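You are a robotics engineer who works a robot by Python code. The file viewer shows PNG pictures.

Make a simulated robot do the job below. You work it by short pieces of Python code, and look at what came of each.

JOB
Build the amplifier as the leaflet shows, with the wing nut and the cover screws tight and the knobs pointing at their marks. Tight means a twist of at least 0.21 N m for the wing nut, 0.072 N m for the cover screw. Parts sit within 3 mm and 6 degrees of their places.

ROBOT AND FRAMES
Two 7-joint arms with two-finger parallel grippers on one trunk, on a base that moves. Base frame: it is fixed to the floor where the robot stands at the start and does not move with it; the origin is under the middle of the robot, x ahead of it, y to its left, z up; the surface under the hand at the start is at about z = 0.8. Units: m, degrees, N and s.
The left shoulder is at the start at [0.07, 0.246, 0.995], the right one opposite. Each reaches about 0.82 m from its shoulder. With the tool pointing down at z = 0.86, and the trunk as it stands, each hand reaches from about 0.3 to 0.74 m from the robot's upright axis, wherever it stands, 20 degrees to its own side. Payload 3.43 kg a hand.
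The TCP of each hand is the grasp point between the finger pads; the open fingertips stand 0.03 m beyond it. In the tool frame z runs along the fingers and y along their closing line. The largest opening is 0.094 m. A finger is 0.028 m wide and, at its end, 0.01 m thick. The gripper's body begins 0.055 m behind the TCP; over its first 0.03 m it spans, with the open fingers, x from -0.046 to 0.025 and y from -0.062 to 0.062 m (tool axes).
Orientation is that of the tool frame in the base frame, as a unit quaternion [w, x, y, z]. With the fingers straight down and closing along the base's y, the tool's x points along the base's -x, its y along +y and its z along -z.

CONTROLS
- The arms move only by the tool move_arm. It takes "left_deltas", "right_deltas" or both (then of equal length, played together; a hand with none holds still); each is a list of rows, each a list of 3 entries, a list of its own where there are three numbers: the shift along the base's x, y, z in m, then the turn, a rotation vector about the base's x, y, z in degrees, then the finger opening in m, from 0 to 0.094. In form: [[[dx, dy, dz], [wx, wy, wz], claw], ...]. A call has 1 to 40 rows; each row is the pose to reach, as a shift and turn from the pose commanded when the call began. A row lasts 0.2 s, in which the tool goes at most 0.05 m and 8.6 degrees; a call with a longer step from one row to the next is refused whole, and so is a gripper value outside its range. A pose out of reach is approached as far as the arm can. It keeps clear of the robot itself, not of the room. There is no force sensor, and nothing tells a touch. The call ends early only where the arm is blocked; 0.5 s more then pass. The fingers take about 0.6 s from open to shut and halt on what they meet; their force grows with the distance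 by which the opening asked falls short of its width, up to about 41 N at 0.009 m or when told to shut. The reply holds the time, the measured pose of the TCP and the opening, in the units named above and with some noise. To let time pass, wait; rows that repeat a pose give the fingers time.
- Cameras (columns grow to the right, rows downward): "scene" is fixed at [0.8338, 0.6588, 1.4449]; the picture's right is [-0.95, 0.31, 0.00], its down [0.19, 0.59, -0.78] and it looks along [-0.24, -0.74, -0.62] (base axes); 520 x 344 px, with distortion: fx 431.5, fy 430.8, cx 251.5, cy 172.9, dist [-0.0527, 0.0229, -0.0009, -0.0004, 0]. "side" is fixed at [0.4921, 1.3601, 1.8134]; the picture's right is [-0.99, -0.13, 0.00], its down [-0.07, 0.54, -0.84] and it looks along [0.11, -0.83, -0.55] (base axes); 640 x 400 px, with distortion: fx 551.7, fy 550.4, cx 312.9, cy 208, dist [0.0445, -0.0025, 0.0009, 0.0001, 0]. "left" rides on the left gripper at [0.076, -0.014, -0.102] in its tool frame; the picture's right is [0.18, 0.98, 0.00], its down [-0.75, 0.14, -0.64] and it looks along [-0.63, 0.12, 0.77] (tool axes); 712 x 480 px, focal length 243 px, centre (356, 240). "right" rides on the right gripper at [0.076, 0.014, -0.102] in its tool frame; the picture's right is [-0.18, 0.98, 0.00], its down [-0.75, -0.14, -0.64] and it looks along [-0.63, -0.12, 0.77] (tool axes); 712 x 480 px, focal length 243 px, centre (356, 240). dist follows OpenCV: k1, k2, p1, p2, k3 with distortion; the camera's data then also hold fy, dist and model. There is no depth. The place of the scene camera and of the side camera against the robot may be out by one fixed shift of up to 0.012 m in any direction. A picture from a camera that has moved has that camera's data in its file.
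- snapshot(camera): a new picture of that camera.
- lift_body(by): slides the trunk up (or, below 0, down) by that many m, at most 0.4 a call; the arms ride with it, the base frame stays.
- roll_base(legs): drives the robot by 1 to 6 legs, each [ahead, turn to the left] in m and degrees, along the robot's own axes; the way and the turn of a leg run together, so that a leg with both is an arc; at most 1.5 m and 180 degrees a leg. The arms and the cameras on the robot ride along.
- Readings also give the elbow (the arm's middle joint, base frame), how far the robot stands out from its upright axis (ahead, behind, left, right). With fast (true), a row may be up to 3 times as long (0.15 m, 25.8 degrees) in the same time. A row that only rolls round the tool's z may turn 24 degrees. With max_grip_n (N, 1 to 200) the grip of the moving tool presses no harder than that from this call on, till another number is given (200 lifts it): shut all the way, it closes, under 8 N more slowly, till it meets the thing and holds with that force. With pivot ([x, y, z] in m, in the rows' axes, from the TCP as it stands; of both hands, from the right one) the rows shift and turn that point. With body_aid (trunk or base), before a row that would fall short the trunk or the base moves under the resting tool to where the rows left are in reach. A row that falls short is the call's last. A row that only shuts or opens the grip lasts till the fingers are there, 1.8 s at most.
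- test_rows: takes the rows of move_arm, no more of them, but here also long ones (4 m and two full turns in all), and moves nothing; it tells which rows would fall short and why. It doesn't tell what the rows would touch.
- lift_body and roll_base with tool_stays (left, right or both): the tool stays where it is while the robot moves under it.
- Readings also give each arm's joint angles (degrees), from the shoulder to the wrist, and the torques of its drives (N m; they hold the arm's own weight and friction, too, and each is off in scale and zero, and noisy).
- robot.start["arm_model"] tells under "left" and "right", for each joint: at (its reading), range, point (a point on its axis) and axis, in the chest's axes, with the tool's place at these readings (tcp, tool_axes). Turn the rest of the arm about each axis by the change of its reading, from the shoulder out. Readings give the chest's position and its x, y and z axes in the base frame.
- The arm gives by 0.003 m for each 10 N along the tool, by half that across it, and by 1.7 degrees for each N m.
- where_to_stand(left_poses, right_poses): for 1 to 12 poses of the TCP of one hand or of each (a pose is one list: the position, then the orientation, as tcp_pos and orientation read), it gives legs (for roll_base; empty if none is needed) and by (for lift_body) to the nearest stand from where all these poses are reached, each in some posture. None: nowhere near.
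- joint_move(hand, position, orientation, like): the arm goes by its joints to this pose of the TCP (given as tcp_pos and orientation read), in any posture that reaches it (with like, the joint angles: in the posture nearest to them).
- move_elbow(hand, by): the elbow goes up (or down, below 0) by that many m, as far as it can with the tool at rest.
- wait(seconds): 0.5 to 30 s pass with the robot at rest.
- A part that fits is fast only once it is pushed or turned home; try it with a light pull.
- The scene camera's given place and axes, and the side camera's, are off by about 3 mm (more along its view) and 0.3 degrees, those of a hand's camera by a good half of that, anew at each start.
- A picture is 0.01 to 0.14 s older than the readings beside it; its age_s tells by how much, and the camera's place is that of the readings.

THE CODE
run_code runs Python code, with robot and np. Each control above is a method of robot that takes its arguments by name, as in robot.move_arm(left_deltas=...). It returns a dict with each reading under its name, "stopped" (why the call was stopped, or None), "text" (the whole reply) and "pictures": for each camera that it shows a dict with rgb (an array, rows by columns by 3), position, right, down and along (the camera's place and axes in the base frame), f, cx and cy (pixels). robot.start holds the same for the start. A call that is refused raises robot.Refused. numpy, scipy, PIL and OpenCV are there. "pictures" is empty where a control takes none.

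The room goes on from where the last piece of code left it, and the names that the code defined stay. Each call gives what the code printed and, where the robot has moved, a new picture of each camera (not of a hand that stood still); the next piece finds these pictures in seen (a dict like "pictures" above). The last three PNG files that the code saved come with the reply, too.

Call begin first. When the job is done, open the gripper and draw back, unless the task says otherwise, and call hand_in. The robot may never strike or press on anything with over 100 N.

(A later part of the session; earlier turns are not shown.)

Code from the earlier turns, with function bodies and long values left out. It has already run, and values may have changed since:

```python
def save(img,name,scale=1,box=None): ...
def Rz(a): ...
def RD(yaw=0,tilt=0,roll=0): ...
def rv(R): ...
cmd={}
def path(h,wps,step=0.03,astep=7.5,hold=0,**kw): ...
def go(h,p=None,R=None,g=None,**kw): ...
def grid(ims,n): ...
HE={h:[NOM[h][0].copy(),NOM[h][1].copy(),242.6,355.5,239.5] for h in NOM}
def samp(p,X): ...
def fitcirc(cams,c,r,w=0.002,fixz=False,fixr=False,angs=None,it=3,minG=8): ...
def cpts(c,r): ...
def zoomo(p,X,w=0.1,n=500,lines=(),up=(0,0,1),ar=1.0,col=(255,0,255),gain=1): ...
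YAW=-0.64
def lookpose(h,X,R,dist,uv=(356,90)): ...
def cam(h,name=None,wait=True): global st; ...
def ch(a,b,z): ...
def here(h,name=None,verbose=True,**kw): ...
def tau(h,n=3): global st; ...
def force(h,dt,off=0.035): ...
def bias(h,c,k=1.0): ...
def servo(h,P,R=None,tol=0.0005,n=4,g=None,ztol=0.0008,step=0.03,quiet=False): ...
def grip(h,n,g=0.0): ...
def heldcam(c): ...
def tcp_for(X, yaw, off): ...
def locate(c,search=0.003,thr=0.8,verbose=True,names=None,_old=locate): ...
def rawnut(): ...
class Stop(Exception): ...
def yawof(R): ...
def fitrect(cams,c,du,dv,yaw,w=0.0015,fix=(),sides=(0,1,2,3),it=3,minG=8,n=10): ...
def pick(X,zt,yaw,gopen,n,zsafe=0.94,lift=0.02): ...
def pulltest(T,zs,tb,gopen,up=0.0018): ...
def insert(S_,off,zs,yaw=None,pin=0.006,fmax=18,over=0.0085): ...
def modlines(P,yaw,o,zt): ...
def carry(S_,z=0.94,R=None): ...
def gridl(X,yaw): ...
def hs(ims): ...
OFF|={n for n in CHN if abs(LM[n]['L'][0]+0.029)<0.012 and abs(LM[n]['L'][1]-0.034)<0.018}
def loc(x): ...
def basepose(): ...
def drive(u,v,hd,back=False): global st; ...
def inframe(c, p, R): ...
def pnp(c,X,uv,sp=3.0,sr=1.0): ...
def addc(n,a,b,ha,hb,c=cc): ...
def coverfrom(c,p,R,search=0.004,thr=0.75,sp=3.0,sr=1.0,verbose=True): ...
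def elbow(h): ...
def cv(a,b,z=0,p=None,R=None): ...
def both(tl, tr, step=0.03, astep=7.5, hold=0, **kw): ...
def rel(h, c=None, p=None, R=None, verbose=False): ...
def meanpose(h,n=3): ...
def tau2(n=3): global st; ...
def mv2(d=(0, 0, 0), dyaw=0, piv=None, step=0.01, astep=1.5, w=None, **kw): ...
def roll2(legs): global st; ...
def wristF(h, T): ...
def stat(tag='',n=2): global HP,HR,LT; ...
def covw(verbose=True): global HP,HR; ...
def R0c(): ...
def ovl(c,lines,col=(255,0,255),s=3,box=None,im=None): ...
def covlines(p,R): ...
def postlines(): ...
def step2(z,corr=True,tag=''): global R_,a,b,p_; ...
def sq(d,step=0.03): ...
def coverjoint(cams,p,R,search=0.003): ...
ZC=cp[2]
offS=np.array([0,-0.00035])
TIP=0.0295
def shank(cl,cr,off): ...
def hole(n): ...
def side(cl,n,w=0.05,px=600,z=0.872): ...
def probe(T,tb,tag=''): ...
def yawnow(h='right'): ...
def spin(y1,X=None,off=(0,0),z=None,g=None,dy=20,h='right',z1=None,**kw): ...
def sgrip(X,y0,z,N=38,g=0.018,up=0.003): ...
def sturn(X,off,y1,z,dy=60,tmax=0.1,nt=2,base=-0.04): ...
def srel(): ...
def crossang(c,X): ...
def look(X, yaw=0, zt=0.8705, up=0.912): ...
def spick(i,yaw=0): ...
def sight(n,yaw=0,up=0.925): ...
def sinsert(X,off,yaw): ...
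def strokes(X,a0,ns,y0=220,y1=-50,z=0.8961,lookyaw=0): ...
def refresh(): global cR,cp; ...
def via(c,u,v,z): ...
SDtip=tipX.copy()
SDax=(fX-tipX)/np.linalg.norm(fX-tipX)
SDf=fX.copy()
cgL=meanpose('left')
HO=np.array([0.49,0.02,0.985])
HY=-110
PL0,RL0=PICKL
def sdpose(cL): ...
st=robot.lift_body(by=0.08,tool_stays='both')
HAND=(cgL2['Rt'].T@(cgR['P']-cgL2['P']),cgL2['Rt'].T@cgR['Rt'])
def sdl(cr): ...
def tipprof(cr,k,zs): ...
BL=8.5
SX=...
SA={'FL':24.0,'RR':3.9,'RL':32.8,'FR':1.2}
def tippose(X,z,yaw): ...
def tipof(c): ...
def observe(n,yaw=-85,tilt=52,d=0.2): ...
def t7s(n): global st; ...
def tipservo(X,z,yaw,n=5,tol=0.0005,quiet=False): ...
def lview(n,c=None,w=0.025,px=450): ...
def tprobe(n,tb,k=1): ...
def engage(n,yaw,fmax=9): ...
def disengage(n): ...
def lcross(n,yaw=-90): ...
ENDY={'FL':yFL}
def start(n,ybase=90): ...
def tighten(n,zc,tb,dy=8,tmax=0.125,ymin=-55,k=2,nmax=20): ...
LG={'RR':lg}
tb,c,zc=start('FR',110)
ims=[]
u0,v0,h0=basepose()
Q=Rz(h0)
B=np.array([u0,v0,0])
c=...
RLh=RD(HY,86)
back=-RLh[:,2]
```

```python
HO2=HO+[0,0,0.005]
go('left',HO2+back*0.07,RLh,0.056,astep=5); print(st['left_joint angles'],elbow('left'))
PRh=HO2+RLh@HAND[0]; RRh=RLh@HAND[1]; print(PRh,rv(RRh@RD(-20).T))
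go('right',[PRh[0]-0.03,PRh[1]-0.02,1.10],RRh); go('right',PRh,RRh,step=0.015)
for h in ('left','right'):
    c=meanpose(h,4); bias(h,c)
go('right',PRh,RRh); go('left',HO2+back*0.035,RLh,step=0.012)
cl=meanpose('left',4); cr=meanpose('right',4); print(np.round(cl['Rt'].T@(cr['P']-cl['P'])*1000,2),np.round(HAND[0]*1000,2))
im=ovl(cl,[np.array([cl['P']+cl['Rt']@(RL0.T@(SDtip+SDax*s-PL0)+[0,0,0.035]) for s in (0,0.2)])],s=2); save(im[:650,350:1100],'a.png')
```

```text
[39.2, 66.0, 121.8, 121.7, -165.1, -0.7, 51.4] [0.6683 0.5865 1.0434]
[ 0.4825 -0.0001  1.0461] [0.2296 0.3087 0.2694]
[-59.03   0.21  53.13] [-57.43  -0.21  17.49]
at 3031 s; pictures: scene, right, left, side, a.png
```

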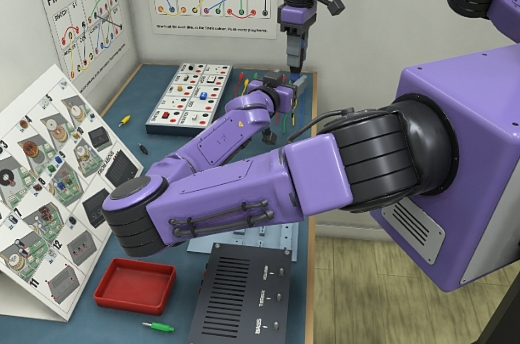

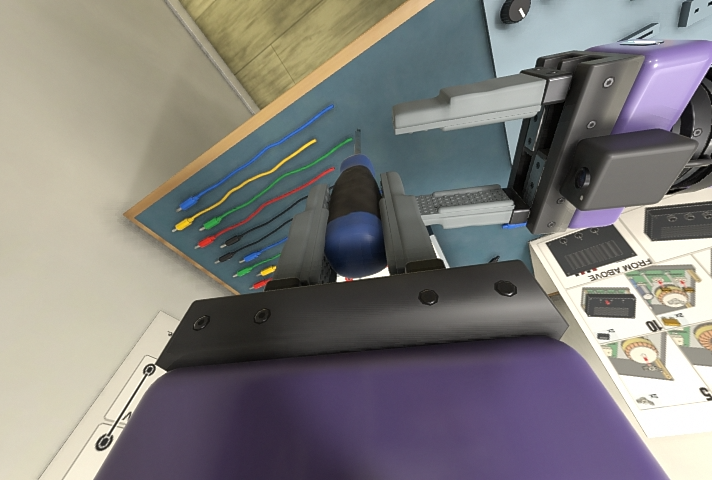

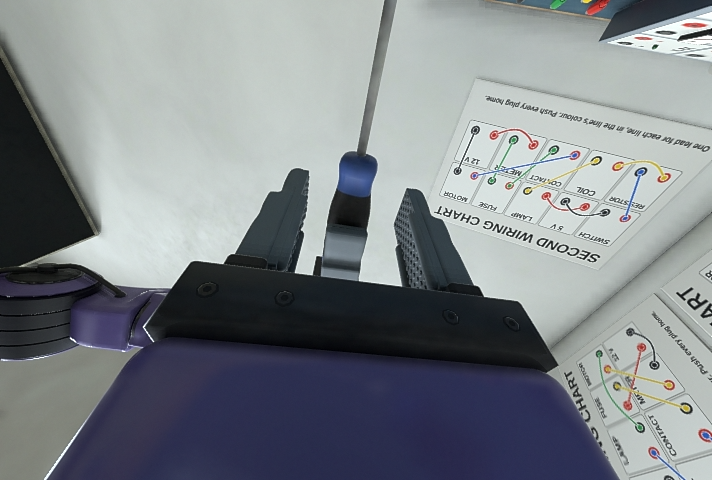

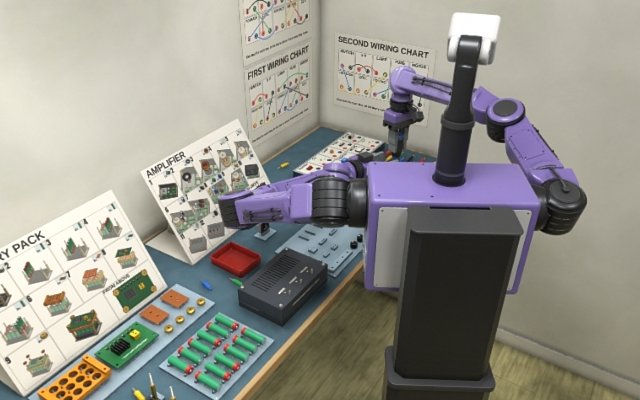

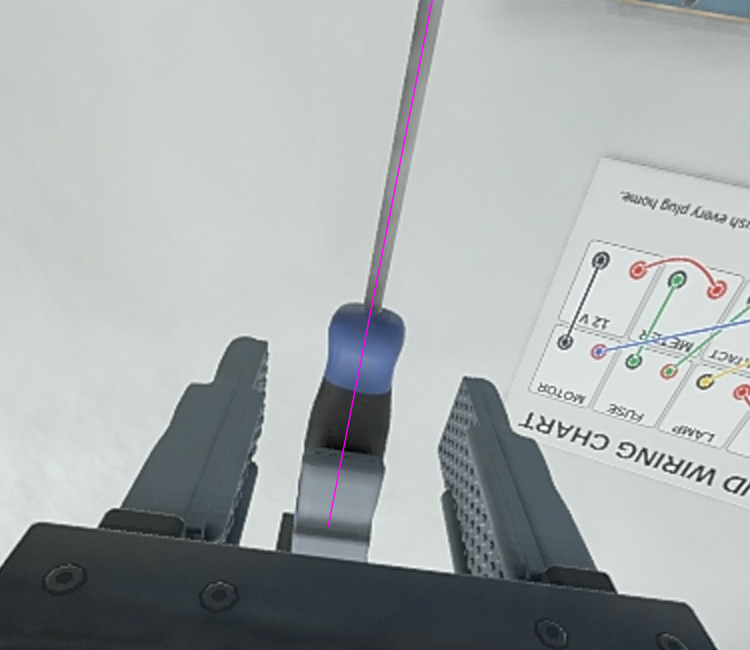

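```python
bias('left',cl,0.7); go('left',HO2+[0,0,0.001],RLh,step=0.01)
cl=meanpose('left',3); cr=meanpose('right',3); print(np.round(cl['Rt'].T@(cr['P']-cl['P'])*1000,2))
TB=tau2(2); grip('left',38); T=tau2(2); print(np.round(force('right',T['right']-TB['right']),1),np.round(force('left',T['left']-TB['left']),1))
assert 0.024<st['left_finger_gap']<0.031
go('right',None,None,0.058,hold=2); c1=cam('left'); print(c1['gap'])
go('right',cmd['right'][0]+[0,0,0.065],step=0.015)
go('right',cmd['right'][0]+[-0.12,0.0,0.0],RD(-40)); go('right',[0.25,0.03,1.08],RD(-58),0.094)
c2=cam('left'); save(np.hstack([x['rgb'][:300,230:480] for x in (cgL,c1,c2)]),'a.png',scale=1.8)
```

```text
[-57.45  -1.86  17.76]
gap 0.0273
[ 1.1 -0.7 -0.4  0. ] [-1.5  1.3 -0.1 -0. ]
0.0273
at 3045 s; pictures: scene, right, left, side, a.png
```

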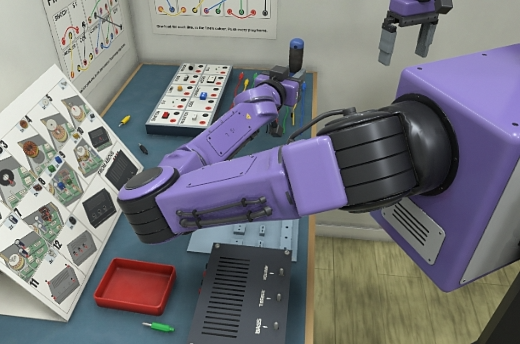

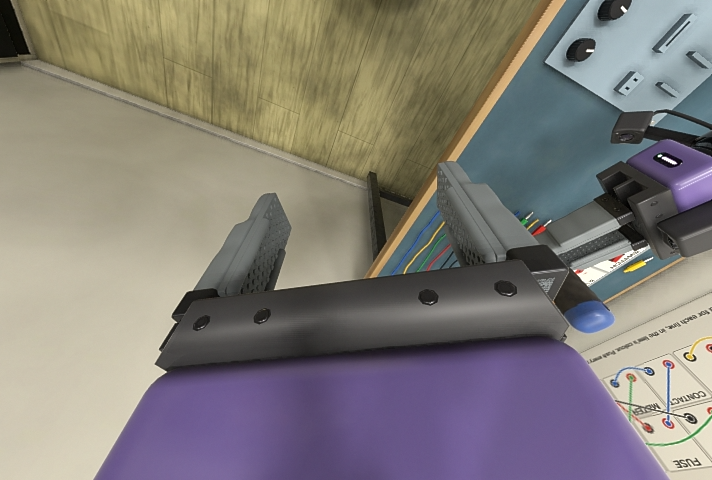

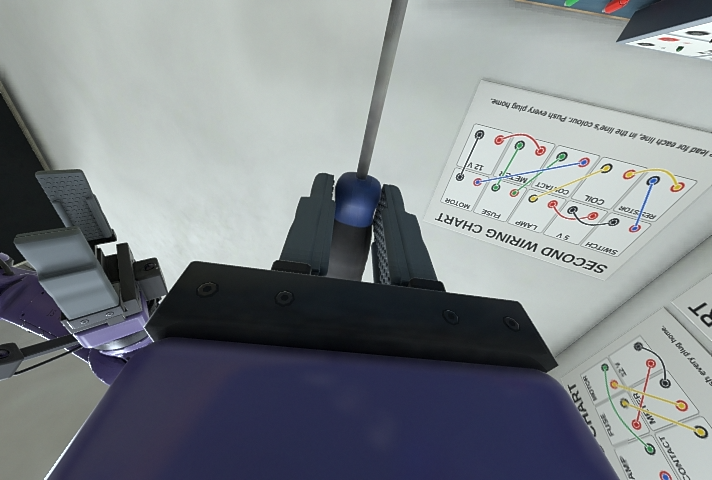

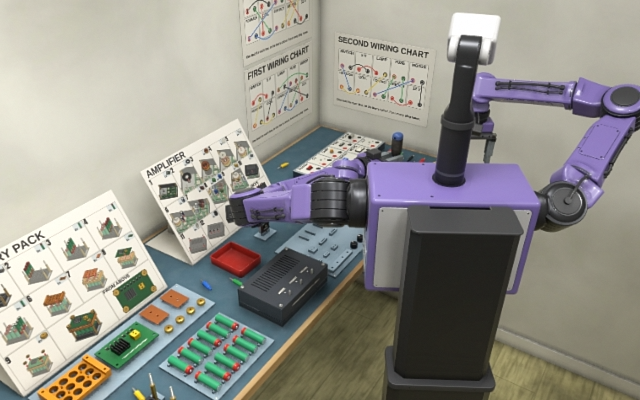

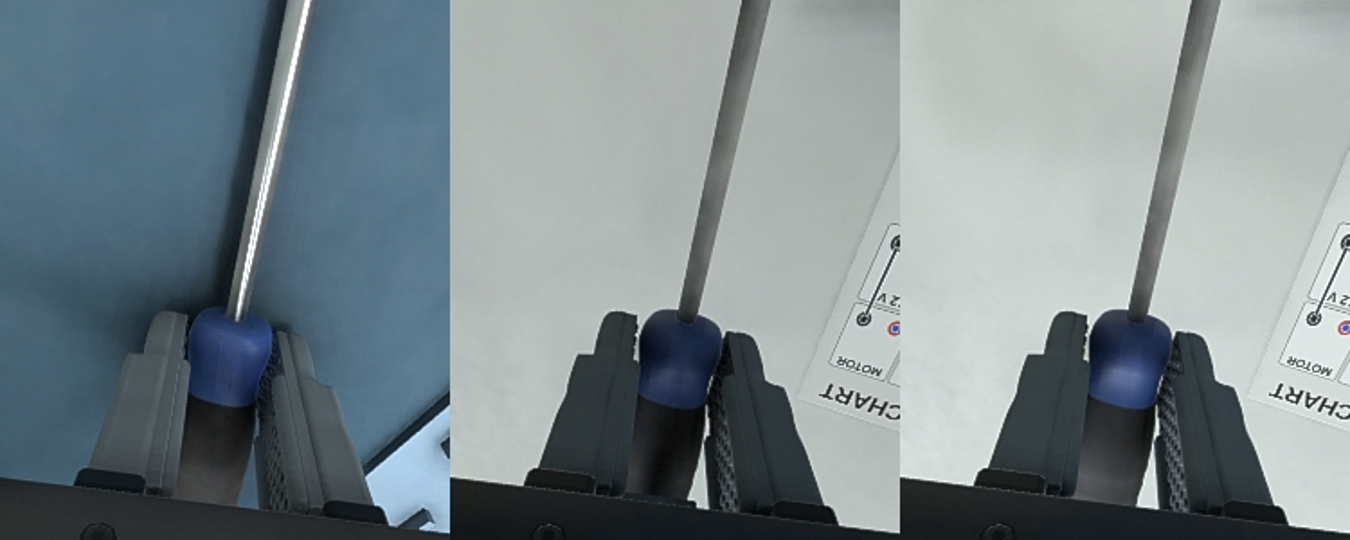

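```python
go('left',[0.50,0.04,1.01],RD(HY,55),astep=5); print(st['left_joint angles'])
go('left',[0.51,0.04,1.0],RD(HY+10,20),astep=5); go('left',[0.53,0.05,1.0],RD(-45),astep=6)
go('left',[PL0[0],PL0[1],0.98],RL0,astep=6); print(st['left_joint angles'],st['left_finger_gap'])
go('left',PL0+[0,0,0.04],RL0,step=0.02); c=meanpose('left',3); print(np.round((c['P']-cmd['left'][0])*1000,2)); bias('left',c)
go('left',PL0+[0,0,0.006],RL0,step=0.01); c=meanpose('left',3); print(np.round((c['P']-PL0)*1000,2)); bias('left',c,0.6)
tbL=tau('left',3)
for dz in (0.003,0.0012,-0.0005,-0.002,-0.0035):
    go('left',PL0+[0,0,dz],RL0); F=force('left',tau('left',2)-tbL); c=cam('left',wait=False); print(dz,np.round((c['P']-PL0)*1000,2),np.round(F,1))
    if F[2]>1.5: break
```

```text
[118.9, 48.7, 53.0, 113.7, -92.9, -18.2, 27.3]
[134.8, 10.9, 23.2, 84.6, -10.2, -68.0, 124.5] 0.0272
[-0.83 -0.79 -0.05]
[ 2.38 -0.07  6.26]
0.003 [-0.36  1.12  2.78] [ 0.1 -0.3 -0.5  0. ]
0.0012 [1.67 1.51 1.68] [-0.  -0.1  0.2  0. ]
-0.0005 [ 1.08 -0.69 -0.83] [ 0.9 -0.8  0.3  0.1]
-0.002 [ 0.95 -0.75 -0.95] [0.2 0.1 2.3 0. ]
at 3068 s; pictures: scene, left, side
```

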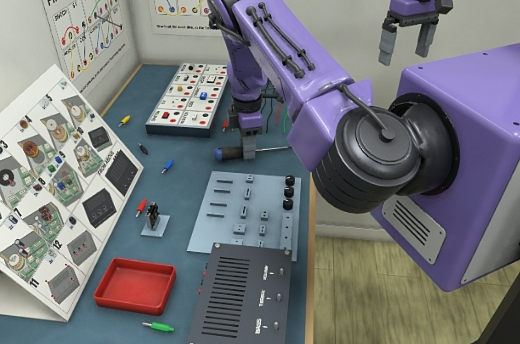

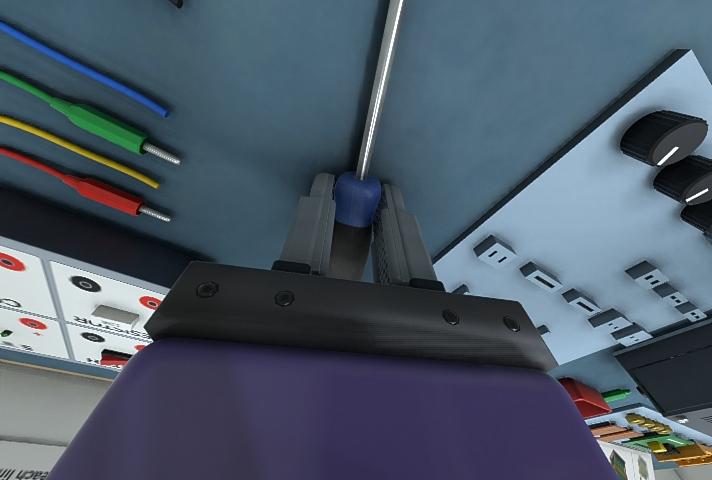

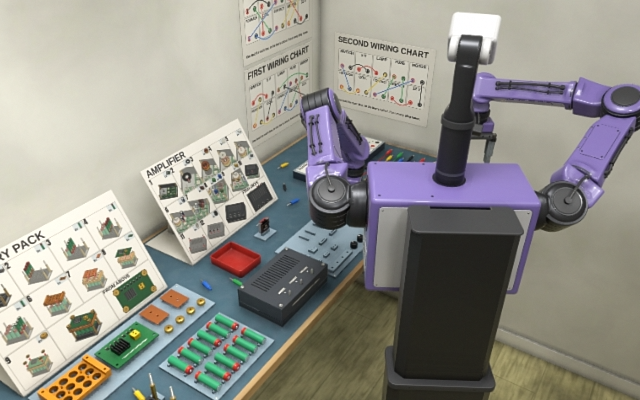

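```python
go('left',cmd['left'][0]+[0,0,0.0012],None,0.034,hold=2); go('left',None,None,0.046,hold=3); st=robot.wait(seconds=1.5)
go('left',cmd['left'][0]+[0,0,0.06],step=0.012); st=robot.wait(seconds=2); c=meanpose('left',2)
im=ovl(c,[np.array([SDtip,SDf+SDax*0.1])],s=2); save(im[:600,300:1100],'a.png')
u0,v0,h0=basepose(); Q=Rz(h0); B=np.array([u0,v0,0])
go('left',cmd['left'][0]+[0,0,0.1]); go('left',B+Q@[0.42,0.27,1.05],RD(h0),0.094)
go('right',B+Q@[0.42,-0.2,1.03],RD(h0))
roll2([[-0.14,0],[0,-h0]])
for h in ('left','right'):
    c=meanpose(h); bias(h,c)
print(cmd['left'][0],cmd['right'][0],st['chest position'],st['right_joint angles'])
```

```text
None []
base [0.078 0.606 1.2  ]
[0.4917 0.882  1.0476] [0.5027 0.4101 1.0311] [0.3246, 0.5124, 1.1448] [133.1, 54.1, 56.5, 120.8, -38.4, -97.3, 87.2]
at 3089 s; pictures: scene, right, left, side, a.png
```

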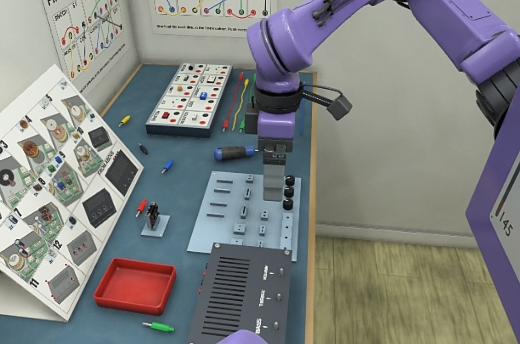

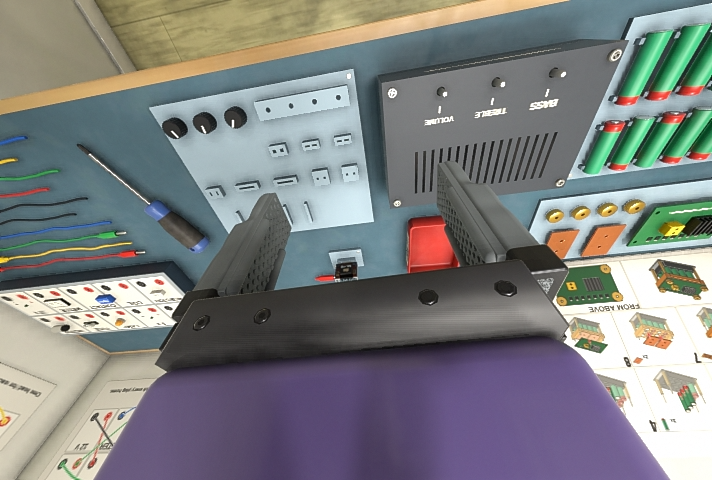

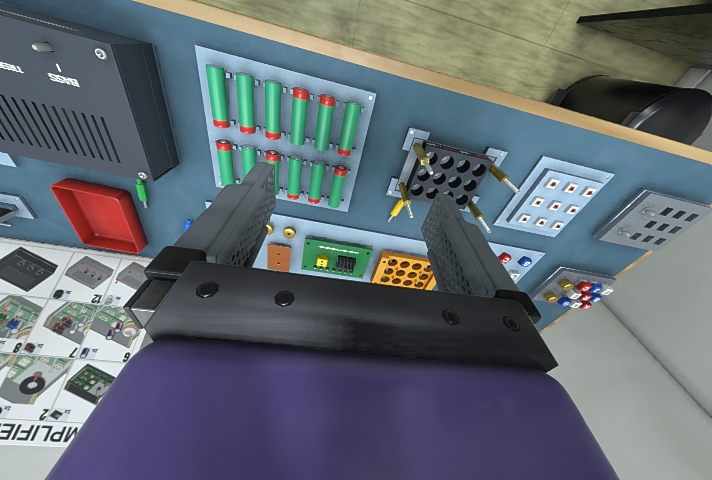

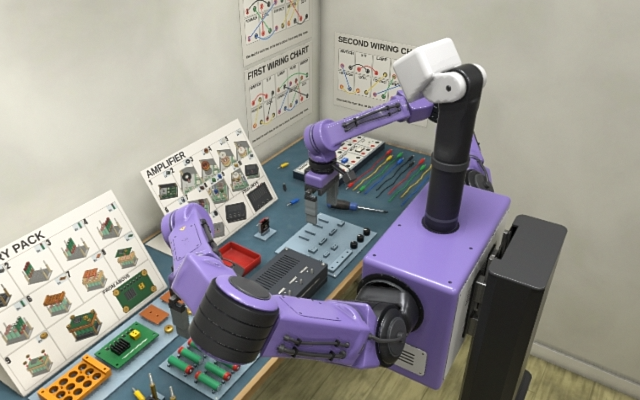

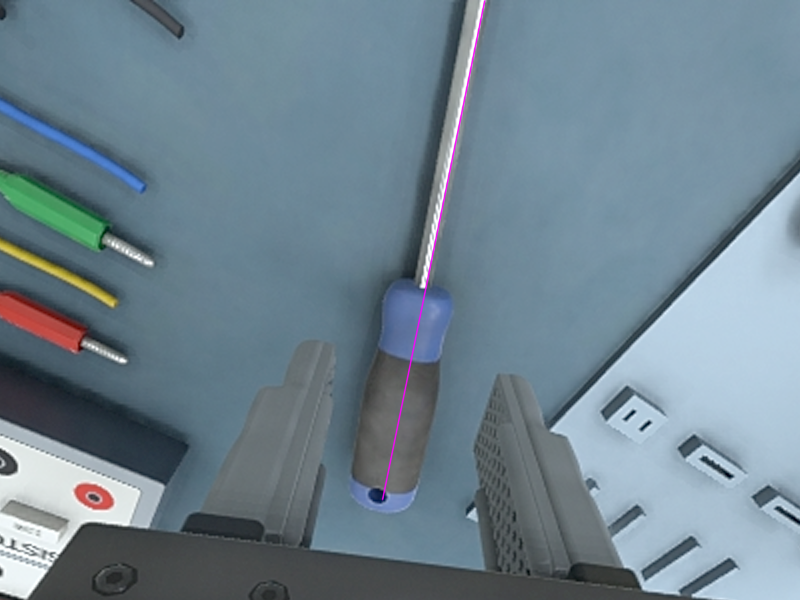

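```python
go('left',[0.44,0.95,1.05])
go('right',[0.54,0.42,0.94],RD(0),0.04); refresh()
for n in ('RR','RL'):
    c,Xh,a=look(SX[n],yaw=180,zt=0.8698,up=0.914); SA[n]=a
go('right',[cmd['right'][0][0],cmd['right'][0][1],0.93]); spin(0,dy=8)
SH=[];ims=[];SHV=[]
for b_ in (50,0,-50):
    X=ch(-55,b_,0); go('right',np.array([X[0],X[1],0.915])-np.array([-0.0754,0.0133,0])); c=here('right',verbose=False); SHV.append(c)
    r=fitcirc([c],X+[0,0,0.879],0.0019,w=0.0008,fixz=True); print(b_,r,np.round(X*1000,2),c['n']); SH.append(np.array([r[0][0],r[0][1],0])/1000)
    ims.append(zoomo(c,X+[0.008,0,0.872],0.04,400,cpts(r[0][:3]/1000,0.003),up=(1,0,0),gain=1.3))
KN=[np.array([x[0],x[1],0])/1000 for x in [(478.16,265.52),(477.71,225.56),(477.29,185.39)]]; KV=[]
for X in KN:
    go('right',np.array([X[0],X[1],0.915])-np.array([-0.0754,0.0133,0])); go('right',np.array([X[0],X[1],0.875])-np.array([-0.0754,0.0133,0])); c=locate(meanpose('right',3),verbose=False); KV.append(c); print(c['n'])
    ims.append(zoomo(c,X+[0,0,0.8224],0.04,400,cpts(X+[0,0,0.8224],0.0105),up=(1,0,0),gain=1.6))
save(grid(ims,3),'a.png')
```

```text
obs [(23, 5), (22, 17), (12, 18)] rms 0.55 sd [0.07 0.09 0.13 0.07 0.08 0.03]
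moved [-0.36 -0.04  0.  ] -0.25 z 865.35 rpy [-0.06 -0.04 -1.05]
head (array([595.91, 445.58, 869.8 ,   3.82]), 62, 60) n 24 cross 44.0 (35)
head (array([599.37, 637.27, 869.8 ,   3.83]), 62, 60) n 26 cross 14.8 (34)
50 (array([482.65, 593.39, 879.  ,   1.92]), 62, 60) [482.42 593.28   0.  ] 36
0 (array([481.73, 543.39, 879.  ,   1.84]), 62, 60) [481.54 543.29   0.  ] 33
-50 (array([480.88, 493.46, 879.  ,   1.87]), 62, 60) [480.67 493.3    0.  ] 32
4
0
0
at 3132 s; pictures: scene, right, left, side, a.png
```

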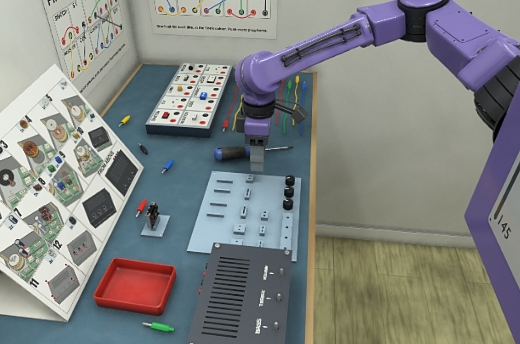

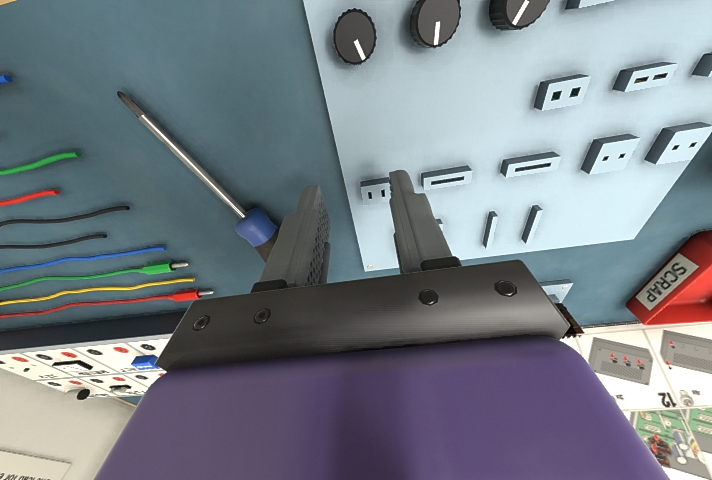

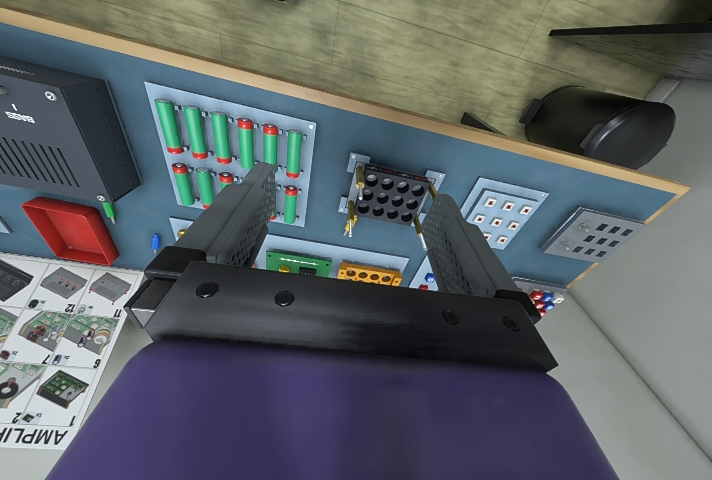

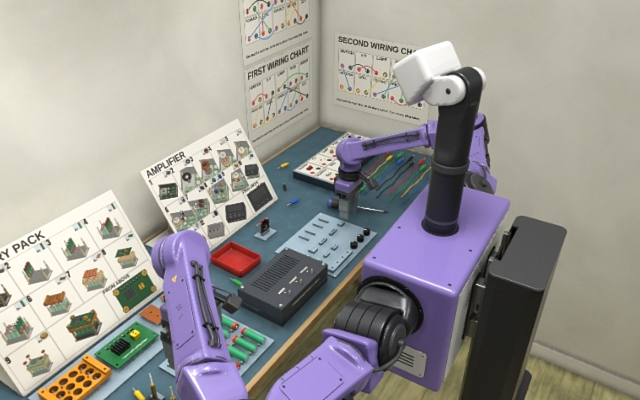

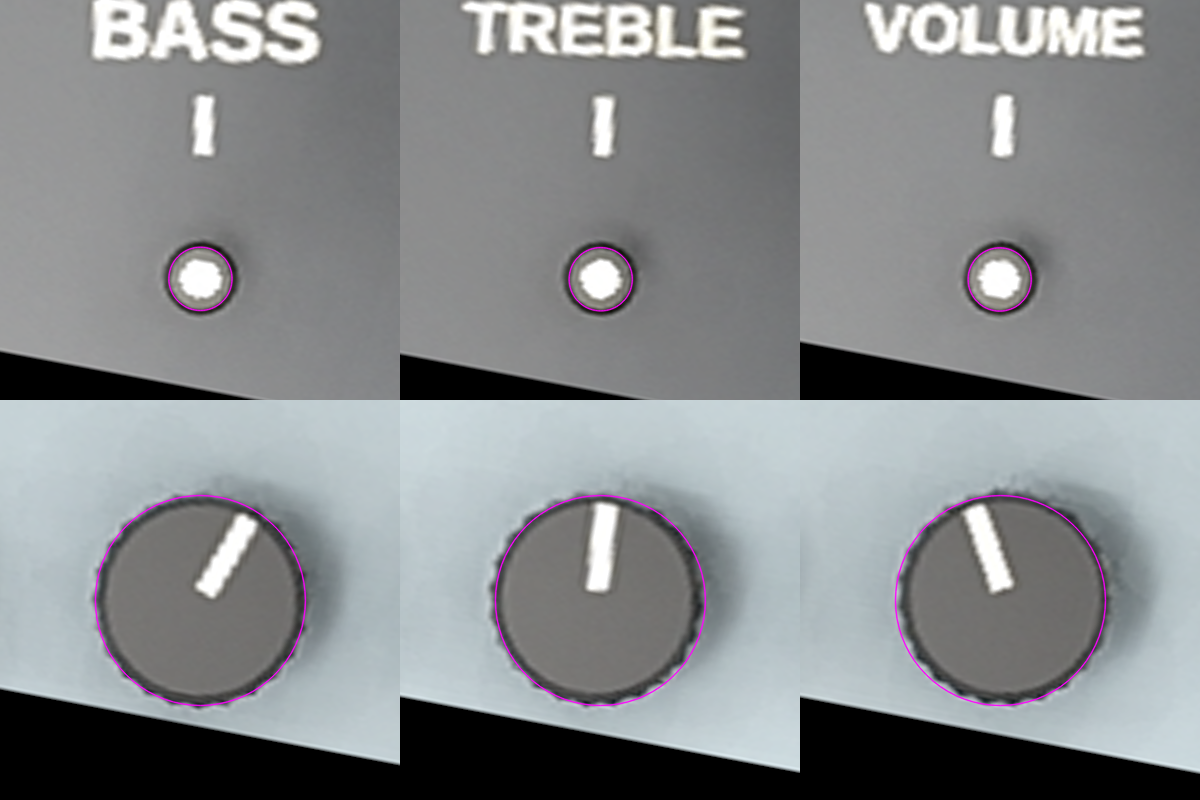

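```python
def pointer(c,X,r0=0.002,r1=0.0085,guess=0):
    # direction of the white line, from its centre line at several radii
    d=Rz(guess)[:,0]; n_=Rz(guess)[:,1]
    for it in range(3):
        rs=np.linspace(r0,r1,10); s=np.linspace(-0.003,0.003,61); I=samp(c,np.array(X)+rs[:,None,None]*d+s[None,:,None]*n_).mean(-1)
        w=np.clip(I-(np.median(I,axis=1,keepdims=True)*0.5+I.max(1,keepdims=True)*0.5),0,None); m=(w*s).sum(1)/w.sum(1)
        k,b0=np.polyfit(rs,m,1); a_line=guess+np.degrees(np.arctan(k)); a_cent=guess+np.degrees(np.arctan((m*rs).sum()/(rs*rs).sum()))
        guess=a_cent; d=Rz(guess)[:,0]; n_=Rz(guess)[:,1]
    return round(a_line,1),round(a_cent,1)
KA=[]
for c,X,g in zip(KV,KN,(-30,-4,20)):
    r=fitcirc([c],X+[0,0,0.8224],0.0097,w=0.0007,fixz=True); Xc=r[0][:3]/1000; a=pointer(c,Xc,guess=g); print(r,a); KA.append(np.mean(a))
for i,X in enumerate(SH):
    T=X+Rz(YAW)@[0.016,0,0]+[0,0,ZC]; print('tick',pointer(SHV[i],X+[0,0,ZC],0.0145,0.0185,YAW))
ZK=0.8389
def kpick(i):
    X=KN[i]; T=tcp_for(X,0,offS); P=cmd['right'][0]
    go('right',[P[0],P[1],0.935]); go('right',T+[0,0,0.935],RD(0),0.029)
    c=servo('right',T+[0,0,0.865],RD(0),n=2,tol=0.0008)
    c=servo('right',T+[0,0,ZK],RD(0),n=2,tol=0.0008,step=0.01)
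    tb=tau('right',2); grip('right',36); OFF.add('k%d'%(i+1)); cg=here('right',verbose=False); print('grip',np.round((cg['P']-X)*1000,2),cg['n'],np.round(force('right',tau('right',1)-tb),1))
    go('right',cmd['right'][0]+[0,0,0.004],step=0.002); print('lift F',np.round(force('right',tau('right',1)-tb),1))
    go('right',cmd['right'][0]+[0,0,0.025],step=0.006); c=cam('right'); return cg,c
def kheld(c,zt,guess):
    k=heldcam(c); r=fitcirc([k],[0,-0.00035,zt],0.0098,w=0.0012,fixz=True,angs=np.r_[-50:51:4,130:231:4]); Xc=r[0][:3]/1000
    a=pointer(k,Xc,guess=guess); print('held',r,a,'gap',c['gap'])
    return Xc,np.mean(a),zoomo(k,Xc,0.04,400,cpts(Xc,r[0][3]/1000)+[np.array([Xc,Xc+Rz(np.mean(a))[:,0]*0.012])],up=(0,0,1),gain=1.8)
cg,c=kpick(0); zt=0.8224-cg['P'][2]
_,_,i1=kheld(cg,zt,KA[0]); Xc,ak,i2=kheld(c,zt,KA[0]); save(hs([i1,i2]),'a.png')
```

```text
(array([478.13, 265.5 , 822.4 ,   9.45]), 43, 44) (np.float64(-30.7), np.float64(-30.6))
(array([477.74, 225.87, 822.4 ,  10.47]), 50, 59) (np.float64(-5.5), np.float64(-5.1))
(array([477.51, 185.02, 822.4 ,  10.54]), 49, 57) (np.float64(19.3), np.float64(17.7))
tick (np.float64(-1.2), np.float64(-1.9))
tick (np.float64(-1.8), np.float64(-1.9))
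tick (np.float64(-0.9), np.float64(-1.9))
  servo 0 n 6 e [-0.72  2.28  2.47] er [ 0.02 -0.15  0.11]
  servo 1 n 6 e [0.55 0.39 0.35] er [ 0.04 -0.13  0.12]
  servo 0 n 3 e [-0.58 -3.08 -3.33] er [-0.01 -0.13  0.12]
  servo 1 n 4 e [ 1.2   0.03 -0.72] er [-0.06  0.19 -0.23]
gap 0.0203
grip [  1.33   0.42 839.24] 4 [ 0.2 -0.  -0.  -0. ]
lift F [-0.2  0.   0.7 -0. ]
held (array([  0.28,  -0.58, -16.84,   9.64]), 39, 41) (np.float64(-30.1), np.float64(-30.6)) gap 0.0203
held (array([  0.34,  -0.55, -16.84,   9.62]), 44, 46) (np.float64(-30.0), np.float64(-31.1)) gap 0.0203
at 3146 s; pictures: scene, right, side, a.png
```

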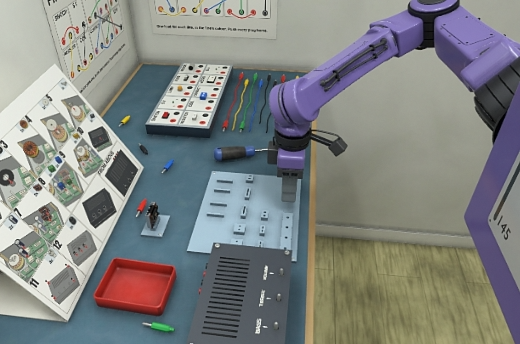

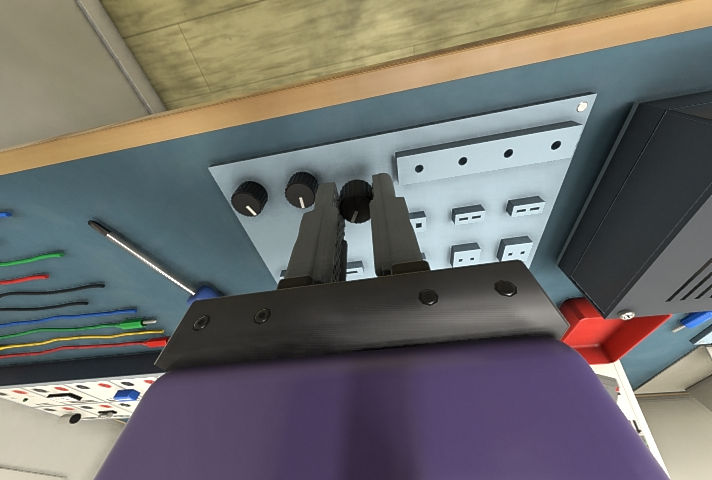

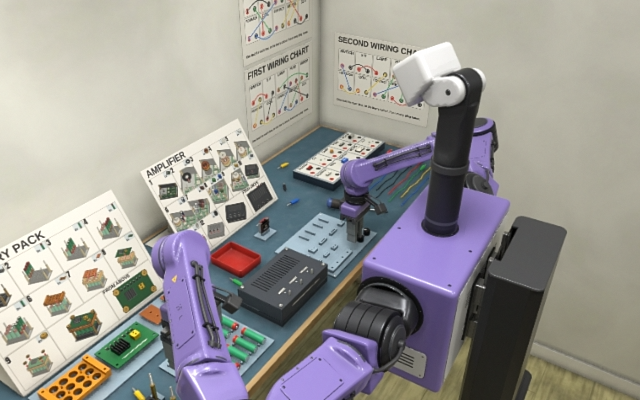

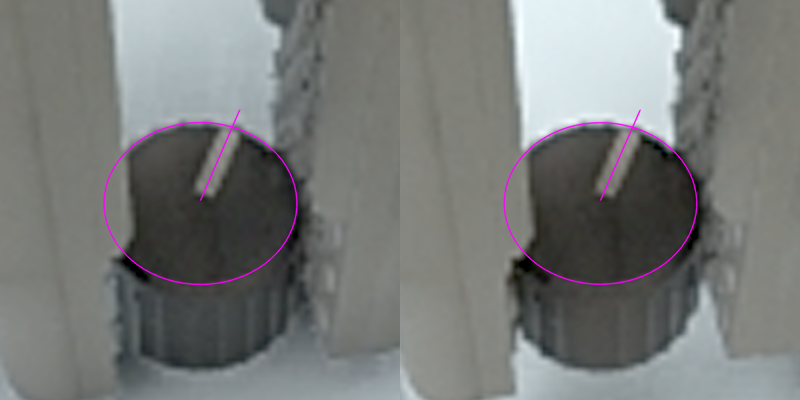

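```python
print('k2 in cg',fitcirc([cg],KN[1]+[0,0,0.8224],0.0098,w=0.0012,fixz=True,angs=np.r_[-50:51:4,130:231:4]),KN[1])
go('right',[cmd['right'][0][0],cmd['right'][0][1],0.97]); go('right',[0.50,0.56,0.97],RD(0))
Xs=np.array([0.50,0.56,0.943]); RL=RD(-85,66); PL=lookpose('left',Xs,RL,0.235,(356,122)); print(np.round(PL,3),np.round(PL+RL[:,2]*0.03,3))
path('left',[([0.47,0.85,1.03],RD(-40,30),None),(PL-RL[:,2]*0.06,RL,None),(PL,RL,None)])
def kside(xo,zt):
    cl=here('left',verbose=False); cr=here('right',verbose=False); B=cr['P']+cr['Rt']@[-xo,-0.0005,-zt+0.016]
    e=cr['Rt'][:,0]*0.014; tipz=cr['P']+cr['Rt']@[0,0.0105,TIP]
    return zoomo(cl,B+[0,0,0.004],0.04,600,cpts(B,0.0105)+[np.array([tipz-e,tipz+e,tipz+e+[0,0,0.01]]),np.array([tipz-e,tipz-e+[0,0,0.01]])],gain=1.6,ar=0.7)
save(kside(0.0,zt),'a.png')
```

```text
k2 in cg (array([478.49, 225.26, 822.4 ,   9.48]), 43, 44) [0.4777 0.2256 0.    ]
[0.493 0.668 1.012] [0.495 0.641 1.   ]
at 3155 s; pictures: scene, right, left, side, a.png
```

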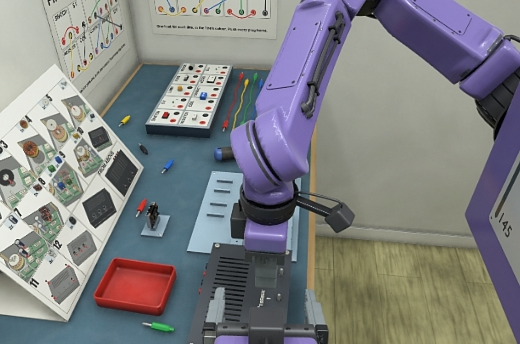

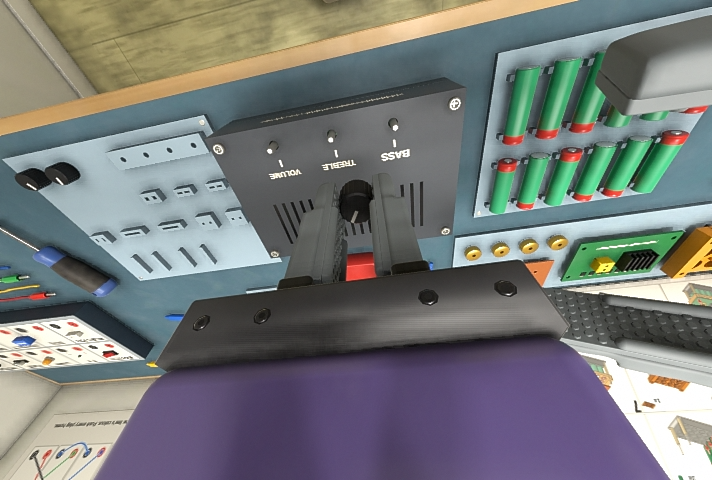

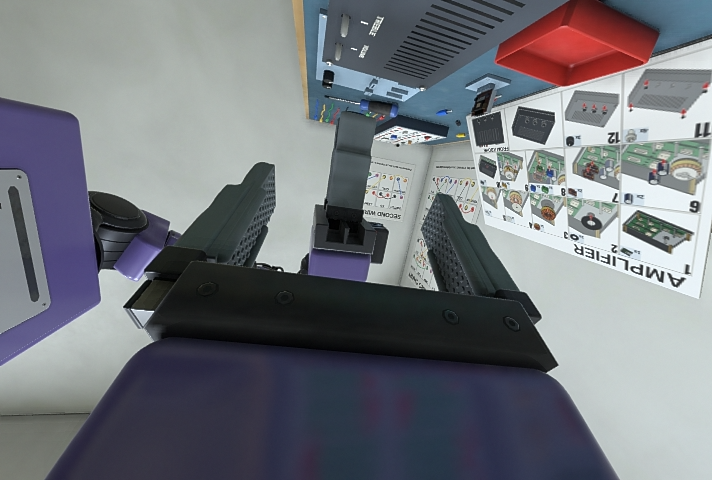

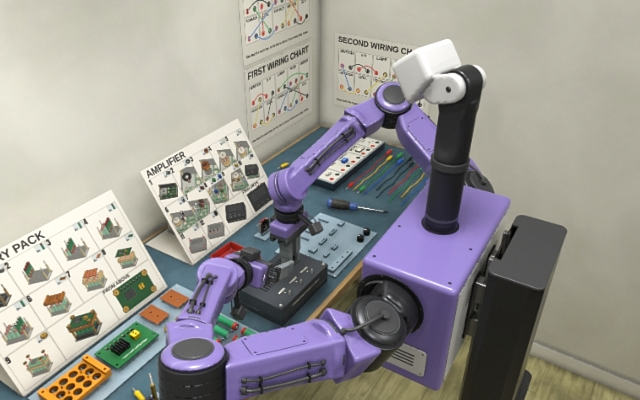

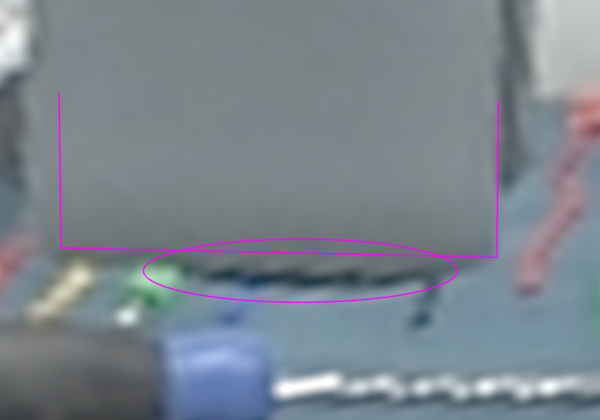

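```python
RL=RD(-85,68); PL=lookpose('left',SH[0]+[0,0,0.868],RL,0.275,(356,110)); print(np.round(PL,3),np.round(PL+RL@HE['left'][0],3),np.round(PL+RL[:,2]*0.03,3))
path('left',[([PL[0],PL[1],1.0],RL,None),(PL,RL,None)])
def kfit(j,off,ak,zt,fmax=19):
    yaw=YAW-ak; T=tcp_for(SH[j],yaw,off); R=RD(yaw); dzb=-zt+0.016   # TCP above the knob's underside
    P=cmd['right'][0]; go('right',[P[0],P[1],max(P[2],0.945)]); go('right',T+[0,0,0.945],R)
    c=servo('right',T+[0,0,0.879+dzb+0.008],R,n=2,step=0.012,quiet=True)
    c=servo('right',T+[0,0,0.879+dzb+0.002],R,n=5,tol=0.0005)
    tb=tau('right',3); z=0.879+dzb+0.002
    for k in range(18):
        z-=0.0018; go('right',T+[0,0,z],R); c,F=probe(T,tb); print('      underside above cover %.2f'%((c['P'][2]-dzb-ZC)*1000),'yaw %.1f'%yawof(c['Rt']))
        if F[2]>fmax or (F[2]>4 and c['P'][2]-dzb>0.8765) or np.linalg.norm(F[:2])>9: break
        if F[2]<1 and c['P'][2]-dzb>0.878: cmd['right'][0][:2]+=0.35*(c['P']-T)[:2]
    return T,tb,c,z
T,tb,c,z=kfit(0,np.array([-0.0001,-0.00045]),ak,zt)
cl=here('left',verbose=False); save(zoomo(cl,SH[0]+[0,0,0.872],0.06,700,cpts(SH[0]+[0,0,ZC],0.0105),gain=1.6,ar=0.6),'a.png')
```

```text
[0.472 0.741 0.95 ] [0.448 0.862 0.918] [0.475 0.714 0.939]
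  servo 0 n 24 e [ 0.58 -0.58 -0.09] er [ 0.07 -0.18  0.02]
  servo 1 n 25 e [-0.39 -0.6  -0.21] er [ 0.07 -0.23  0.02]
  servo 2 n 24 e [ 0.9   0.64 -0.4 ] er [0.02 0.29 0.01]
  servo 3 n 24 e [ 0.87  0.62 -0.31] er [0.02 0.28 0.01]
  servo 4 n 24 e [-0.28 -0.45 -0.47] er [-0.41 -0.26  0.04]
 cmd [  0.   0. 912.] at [ -0.06   0.3  911.72] n 26 F [ 0.12  0.12 -0.84 -0.03] gap 0.0203
      underside above cover 13.42 yaw 29.6
 cmd [  0.    0.  910.2] at [  0.1    0.44 909.41] n 24 F [ 0.2   0.06 -0.76 -0.01] gap 0.0203
      underside above cover 11.11 yaw 29.6
 cmd [  0.    0.  908.4] at [ -0.58   0.35 908.54] n 23 F [ 1.06 -0.12  0.37 -0.01] gap 0.0203
      underside above cover 10.24 yaw 29.6
 cmd [  0.    0.  906.6] at [  0.04   0.43 906.27] n 24 F [ 1.85 -0.13 -0.56 -0.01] gap 0.0203
      underside above cover 7.97 yaw 29.6
 cmd [  0.    0.  904.8] at [  0.31  -0.06 905.17] n 24 F [ 0.53  1.27 -0.42 -0.02] gap 0.0203
      underside above cover 6.87 yaw 29.6
 cmd [  0.   0. 903.] at [  0.18   0.17 902.99] n 24 F [ 2.08  0.7  -0.19  0.02] gap 0.0202
      underside above cover 4.69 yaw 29.6
 cmd [  0.    0.  901.2] at [  0.14   0.22 901.92] n 23 F [ 2.71  0.25  0.4  -0.01] gap 0.0202
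      underside above cover 3.62 yaw 29.6
 cmd [  0.    0.  899.4] at [  0.06   0.04 899.9 ] n 22 F [2.66 1.54 0.63 0.  ] gap 0.0202
      underside above cover 1.60 yaw 29.6
 cmd [  0.    0.  897.6] at [  0.06  -0.05 898.67] n 24 F [2.76 1.8  1.54 0.06] gap 0.0199
      underside above cover 0.37 yaw 29.5
 cmd [  0.    0.  895.8] at [  0.08  -0.03 898.6 ] n 22 F [2.64 0.96 6.78 0.06] gap 0.0199
      underside above cover 0.30 yaw 29.4
 cmd [  0.   0. 894.] at [  0.05  -0.02 898.54] n 22 F [ 2.89 -1.03  9.19  0.06] gap 0.0199
      underside above cover 0.24 yaw 29.4
 cmd [  0.    0.  892.2] at [  0.09   0.03 898.47] n 22 F [ 1.18 -2.22 13.62  0.09] gap 0.0199
      underside above cover 0.17 yaw 29.4
 cmd [  0.    0.  890.4] at [  0.16   0.06 898.36] n 22 F [ 1.36 -2.59 15.18  0.06] gap 0.0195
      underside above cover 0.06 yaw 29.4
 cmd [  0.    0.  888.6] at [  0.06   0.06 898.29] n 22 F [ 3.05 -3.12 20.43  0.06] gap 0.0195
      underside above cover -0.01 yaw 29.4
at 3189 s; pictures: scene, right, left, side, a.png
```

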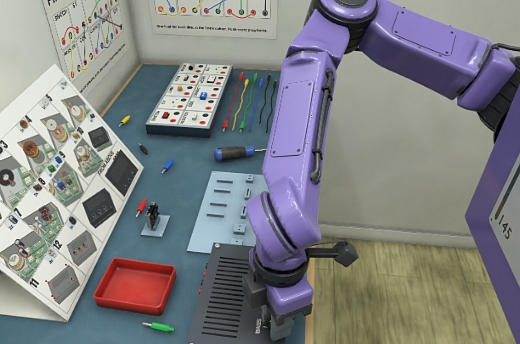

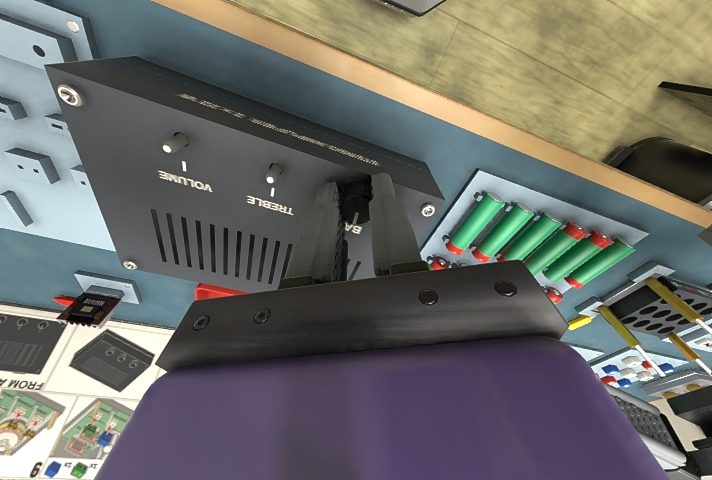

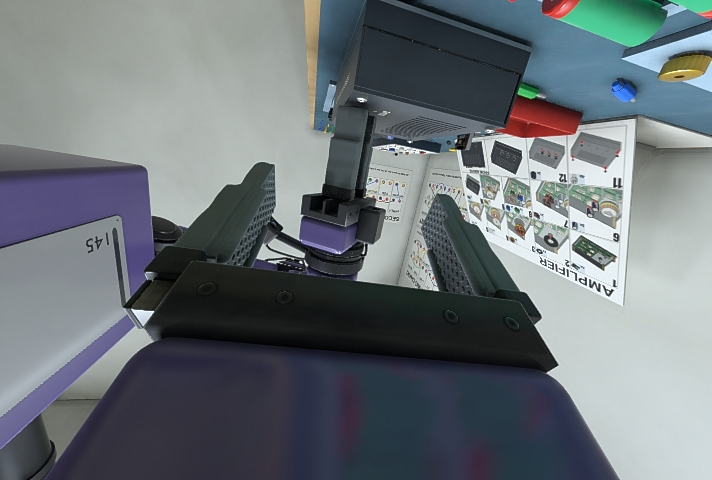

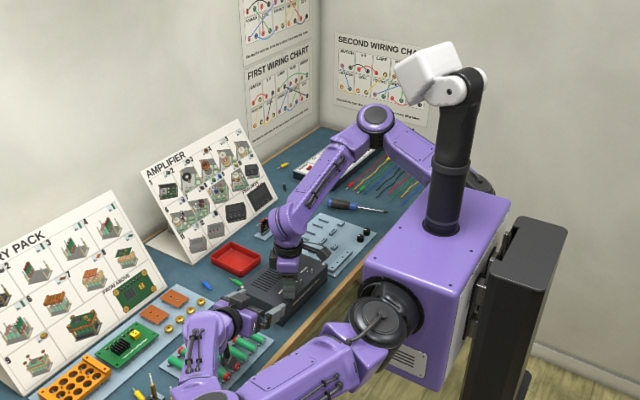

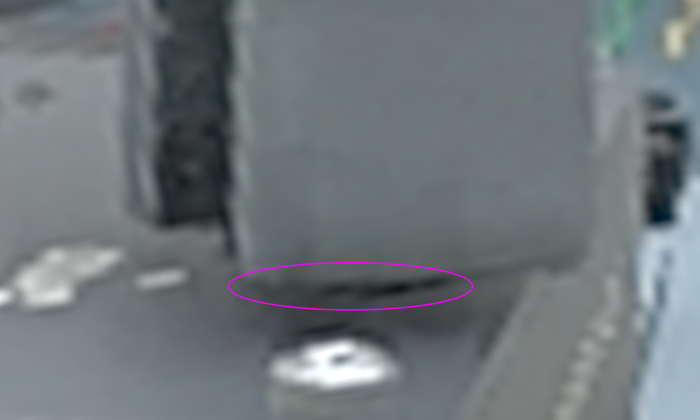

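```python
R=cmd['right'][1]
for zz in (0.8985,0.8998,0.901):
    go('right',T+[0,0,zz],R,step=0.004); c,F=probe(T,tb)
    if F[2]<-3: break
```

```text
cmd [  0.    0.  898.5] at [  0.24   0.08 898.31] n 22 F [ 2.98  0.02 -0.59 -0.  ] gap 0.0195
 cmd [  0.    0.  899.8] at [  0.23   0.07 898.32] n 21 F [ 3.07  0.19 -2.56  0.02] gap 0.0195
 cmd [  0.   0. 901.] at [  0.23   0.08 898.32] n 22 F [ 3.11  0.76 -4.57 -0.  ] gap 0.0195
at 3193 s; pictures: scene, side
```

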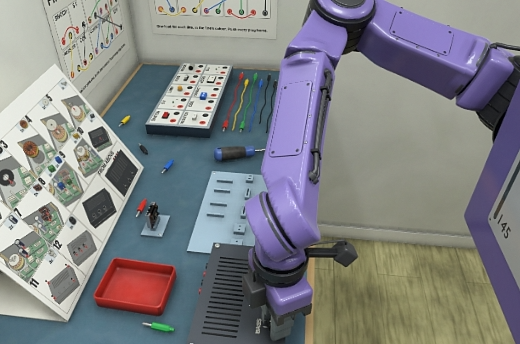

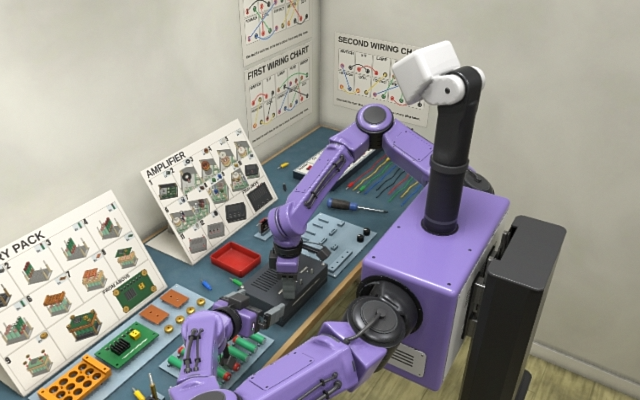

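```python
def krel(T,j):
    go('right',T+[0.0005,0,0.8985],step=0.004); go('right',None,None,0.032,hold=2); go('right',cmd['right'][0]+[0,0,0.03],step=0.01)
    return kcheck(j)
def kcheck(j):
    X=SH[j]; P=cmd['right'][0]; go('right',[P[0],P[1],0.93]); go('right',np.array([X[0],X[1],0.93])-np.array([-0.0754,0.0133,0]),RD(0)); c=here('right',verbose=False)
    r=fitcirc([c],X+[0,0,0.8815],0.0097,w=0.0012,fixz=True); Xc=r[0][:3]/1000
    print('knob',r,'shaft',np.round(X*1000,2),'pointer',pointer(c,Xc,guess=YAW),'chassis yaw %.2f'%YAW,'n',c['n'])
    return zoomo(c,X+[0.008,0,0.875],0.05,450,[np.array([Xc,Xc+Rz(YAW)[:,0]*0.013])],up=(1,0,0),gain=1.4)
i1=krel(T,0); cl=here('left',verbose=False)
save(hs([i1,zoomo(cl,SH[0]+[0,0,0.872],0.06,700,cpts(SH[0]+[0,0,ZC],0.0105),gain=1.6,ar=0.6)]),'a.png')
```

```text
knob (array([482.58, 593.4 , 881.5 ,   9.57]), 58, 56) shaft [482.65 593.39   0.  ] pointer (np.float64(6.0), np.float64(6.5)) chassis yaw -1.00 n 33
at 3199 s; pictures: scene, right, side, a.png
```

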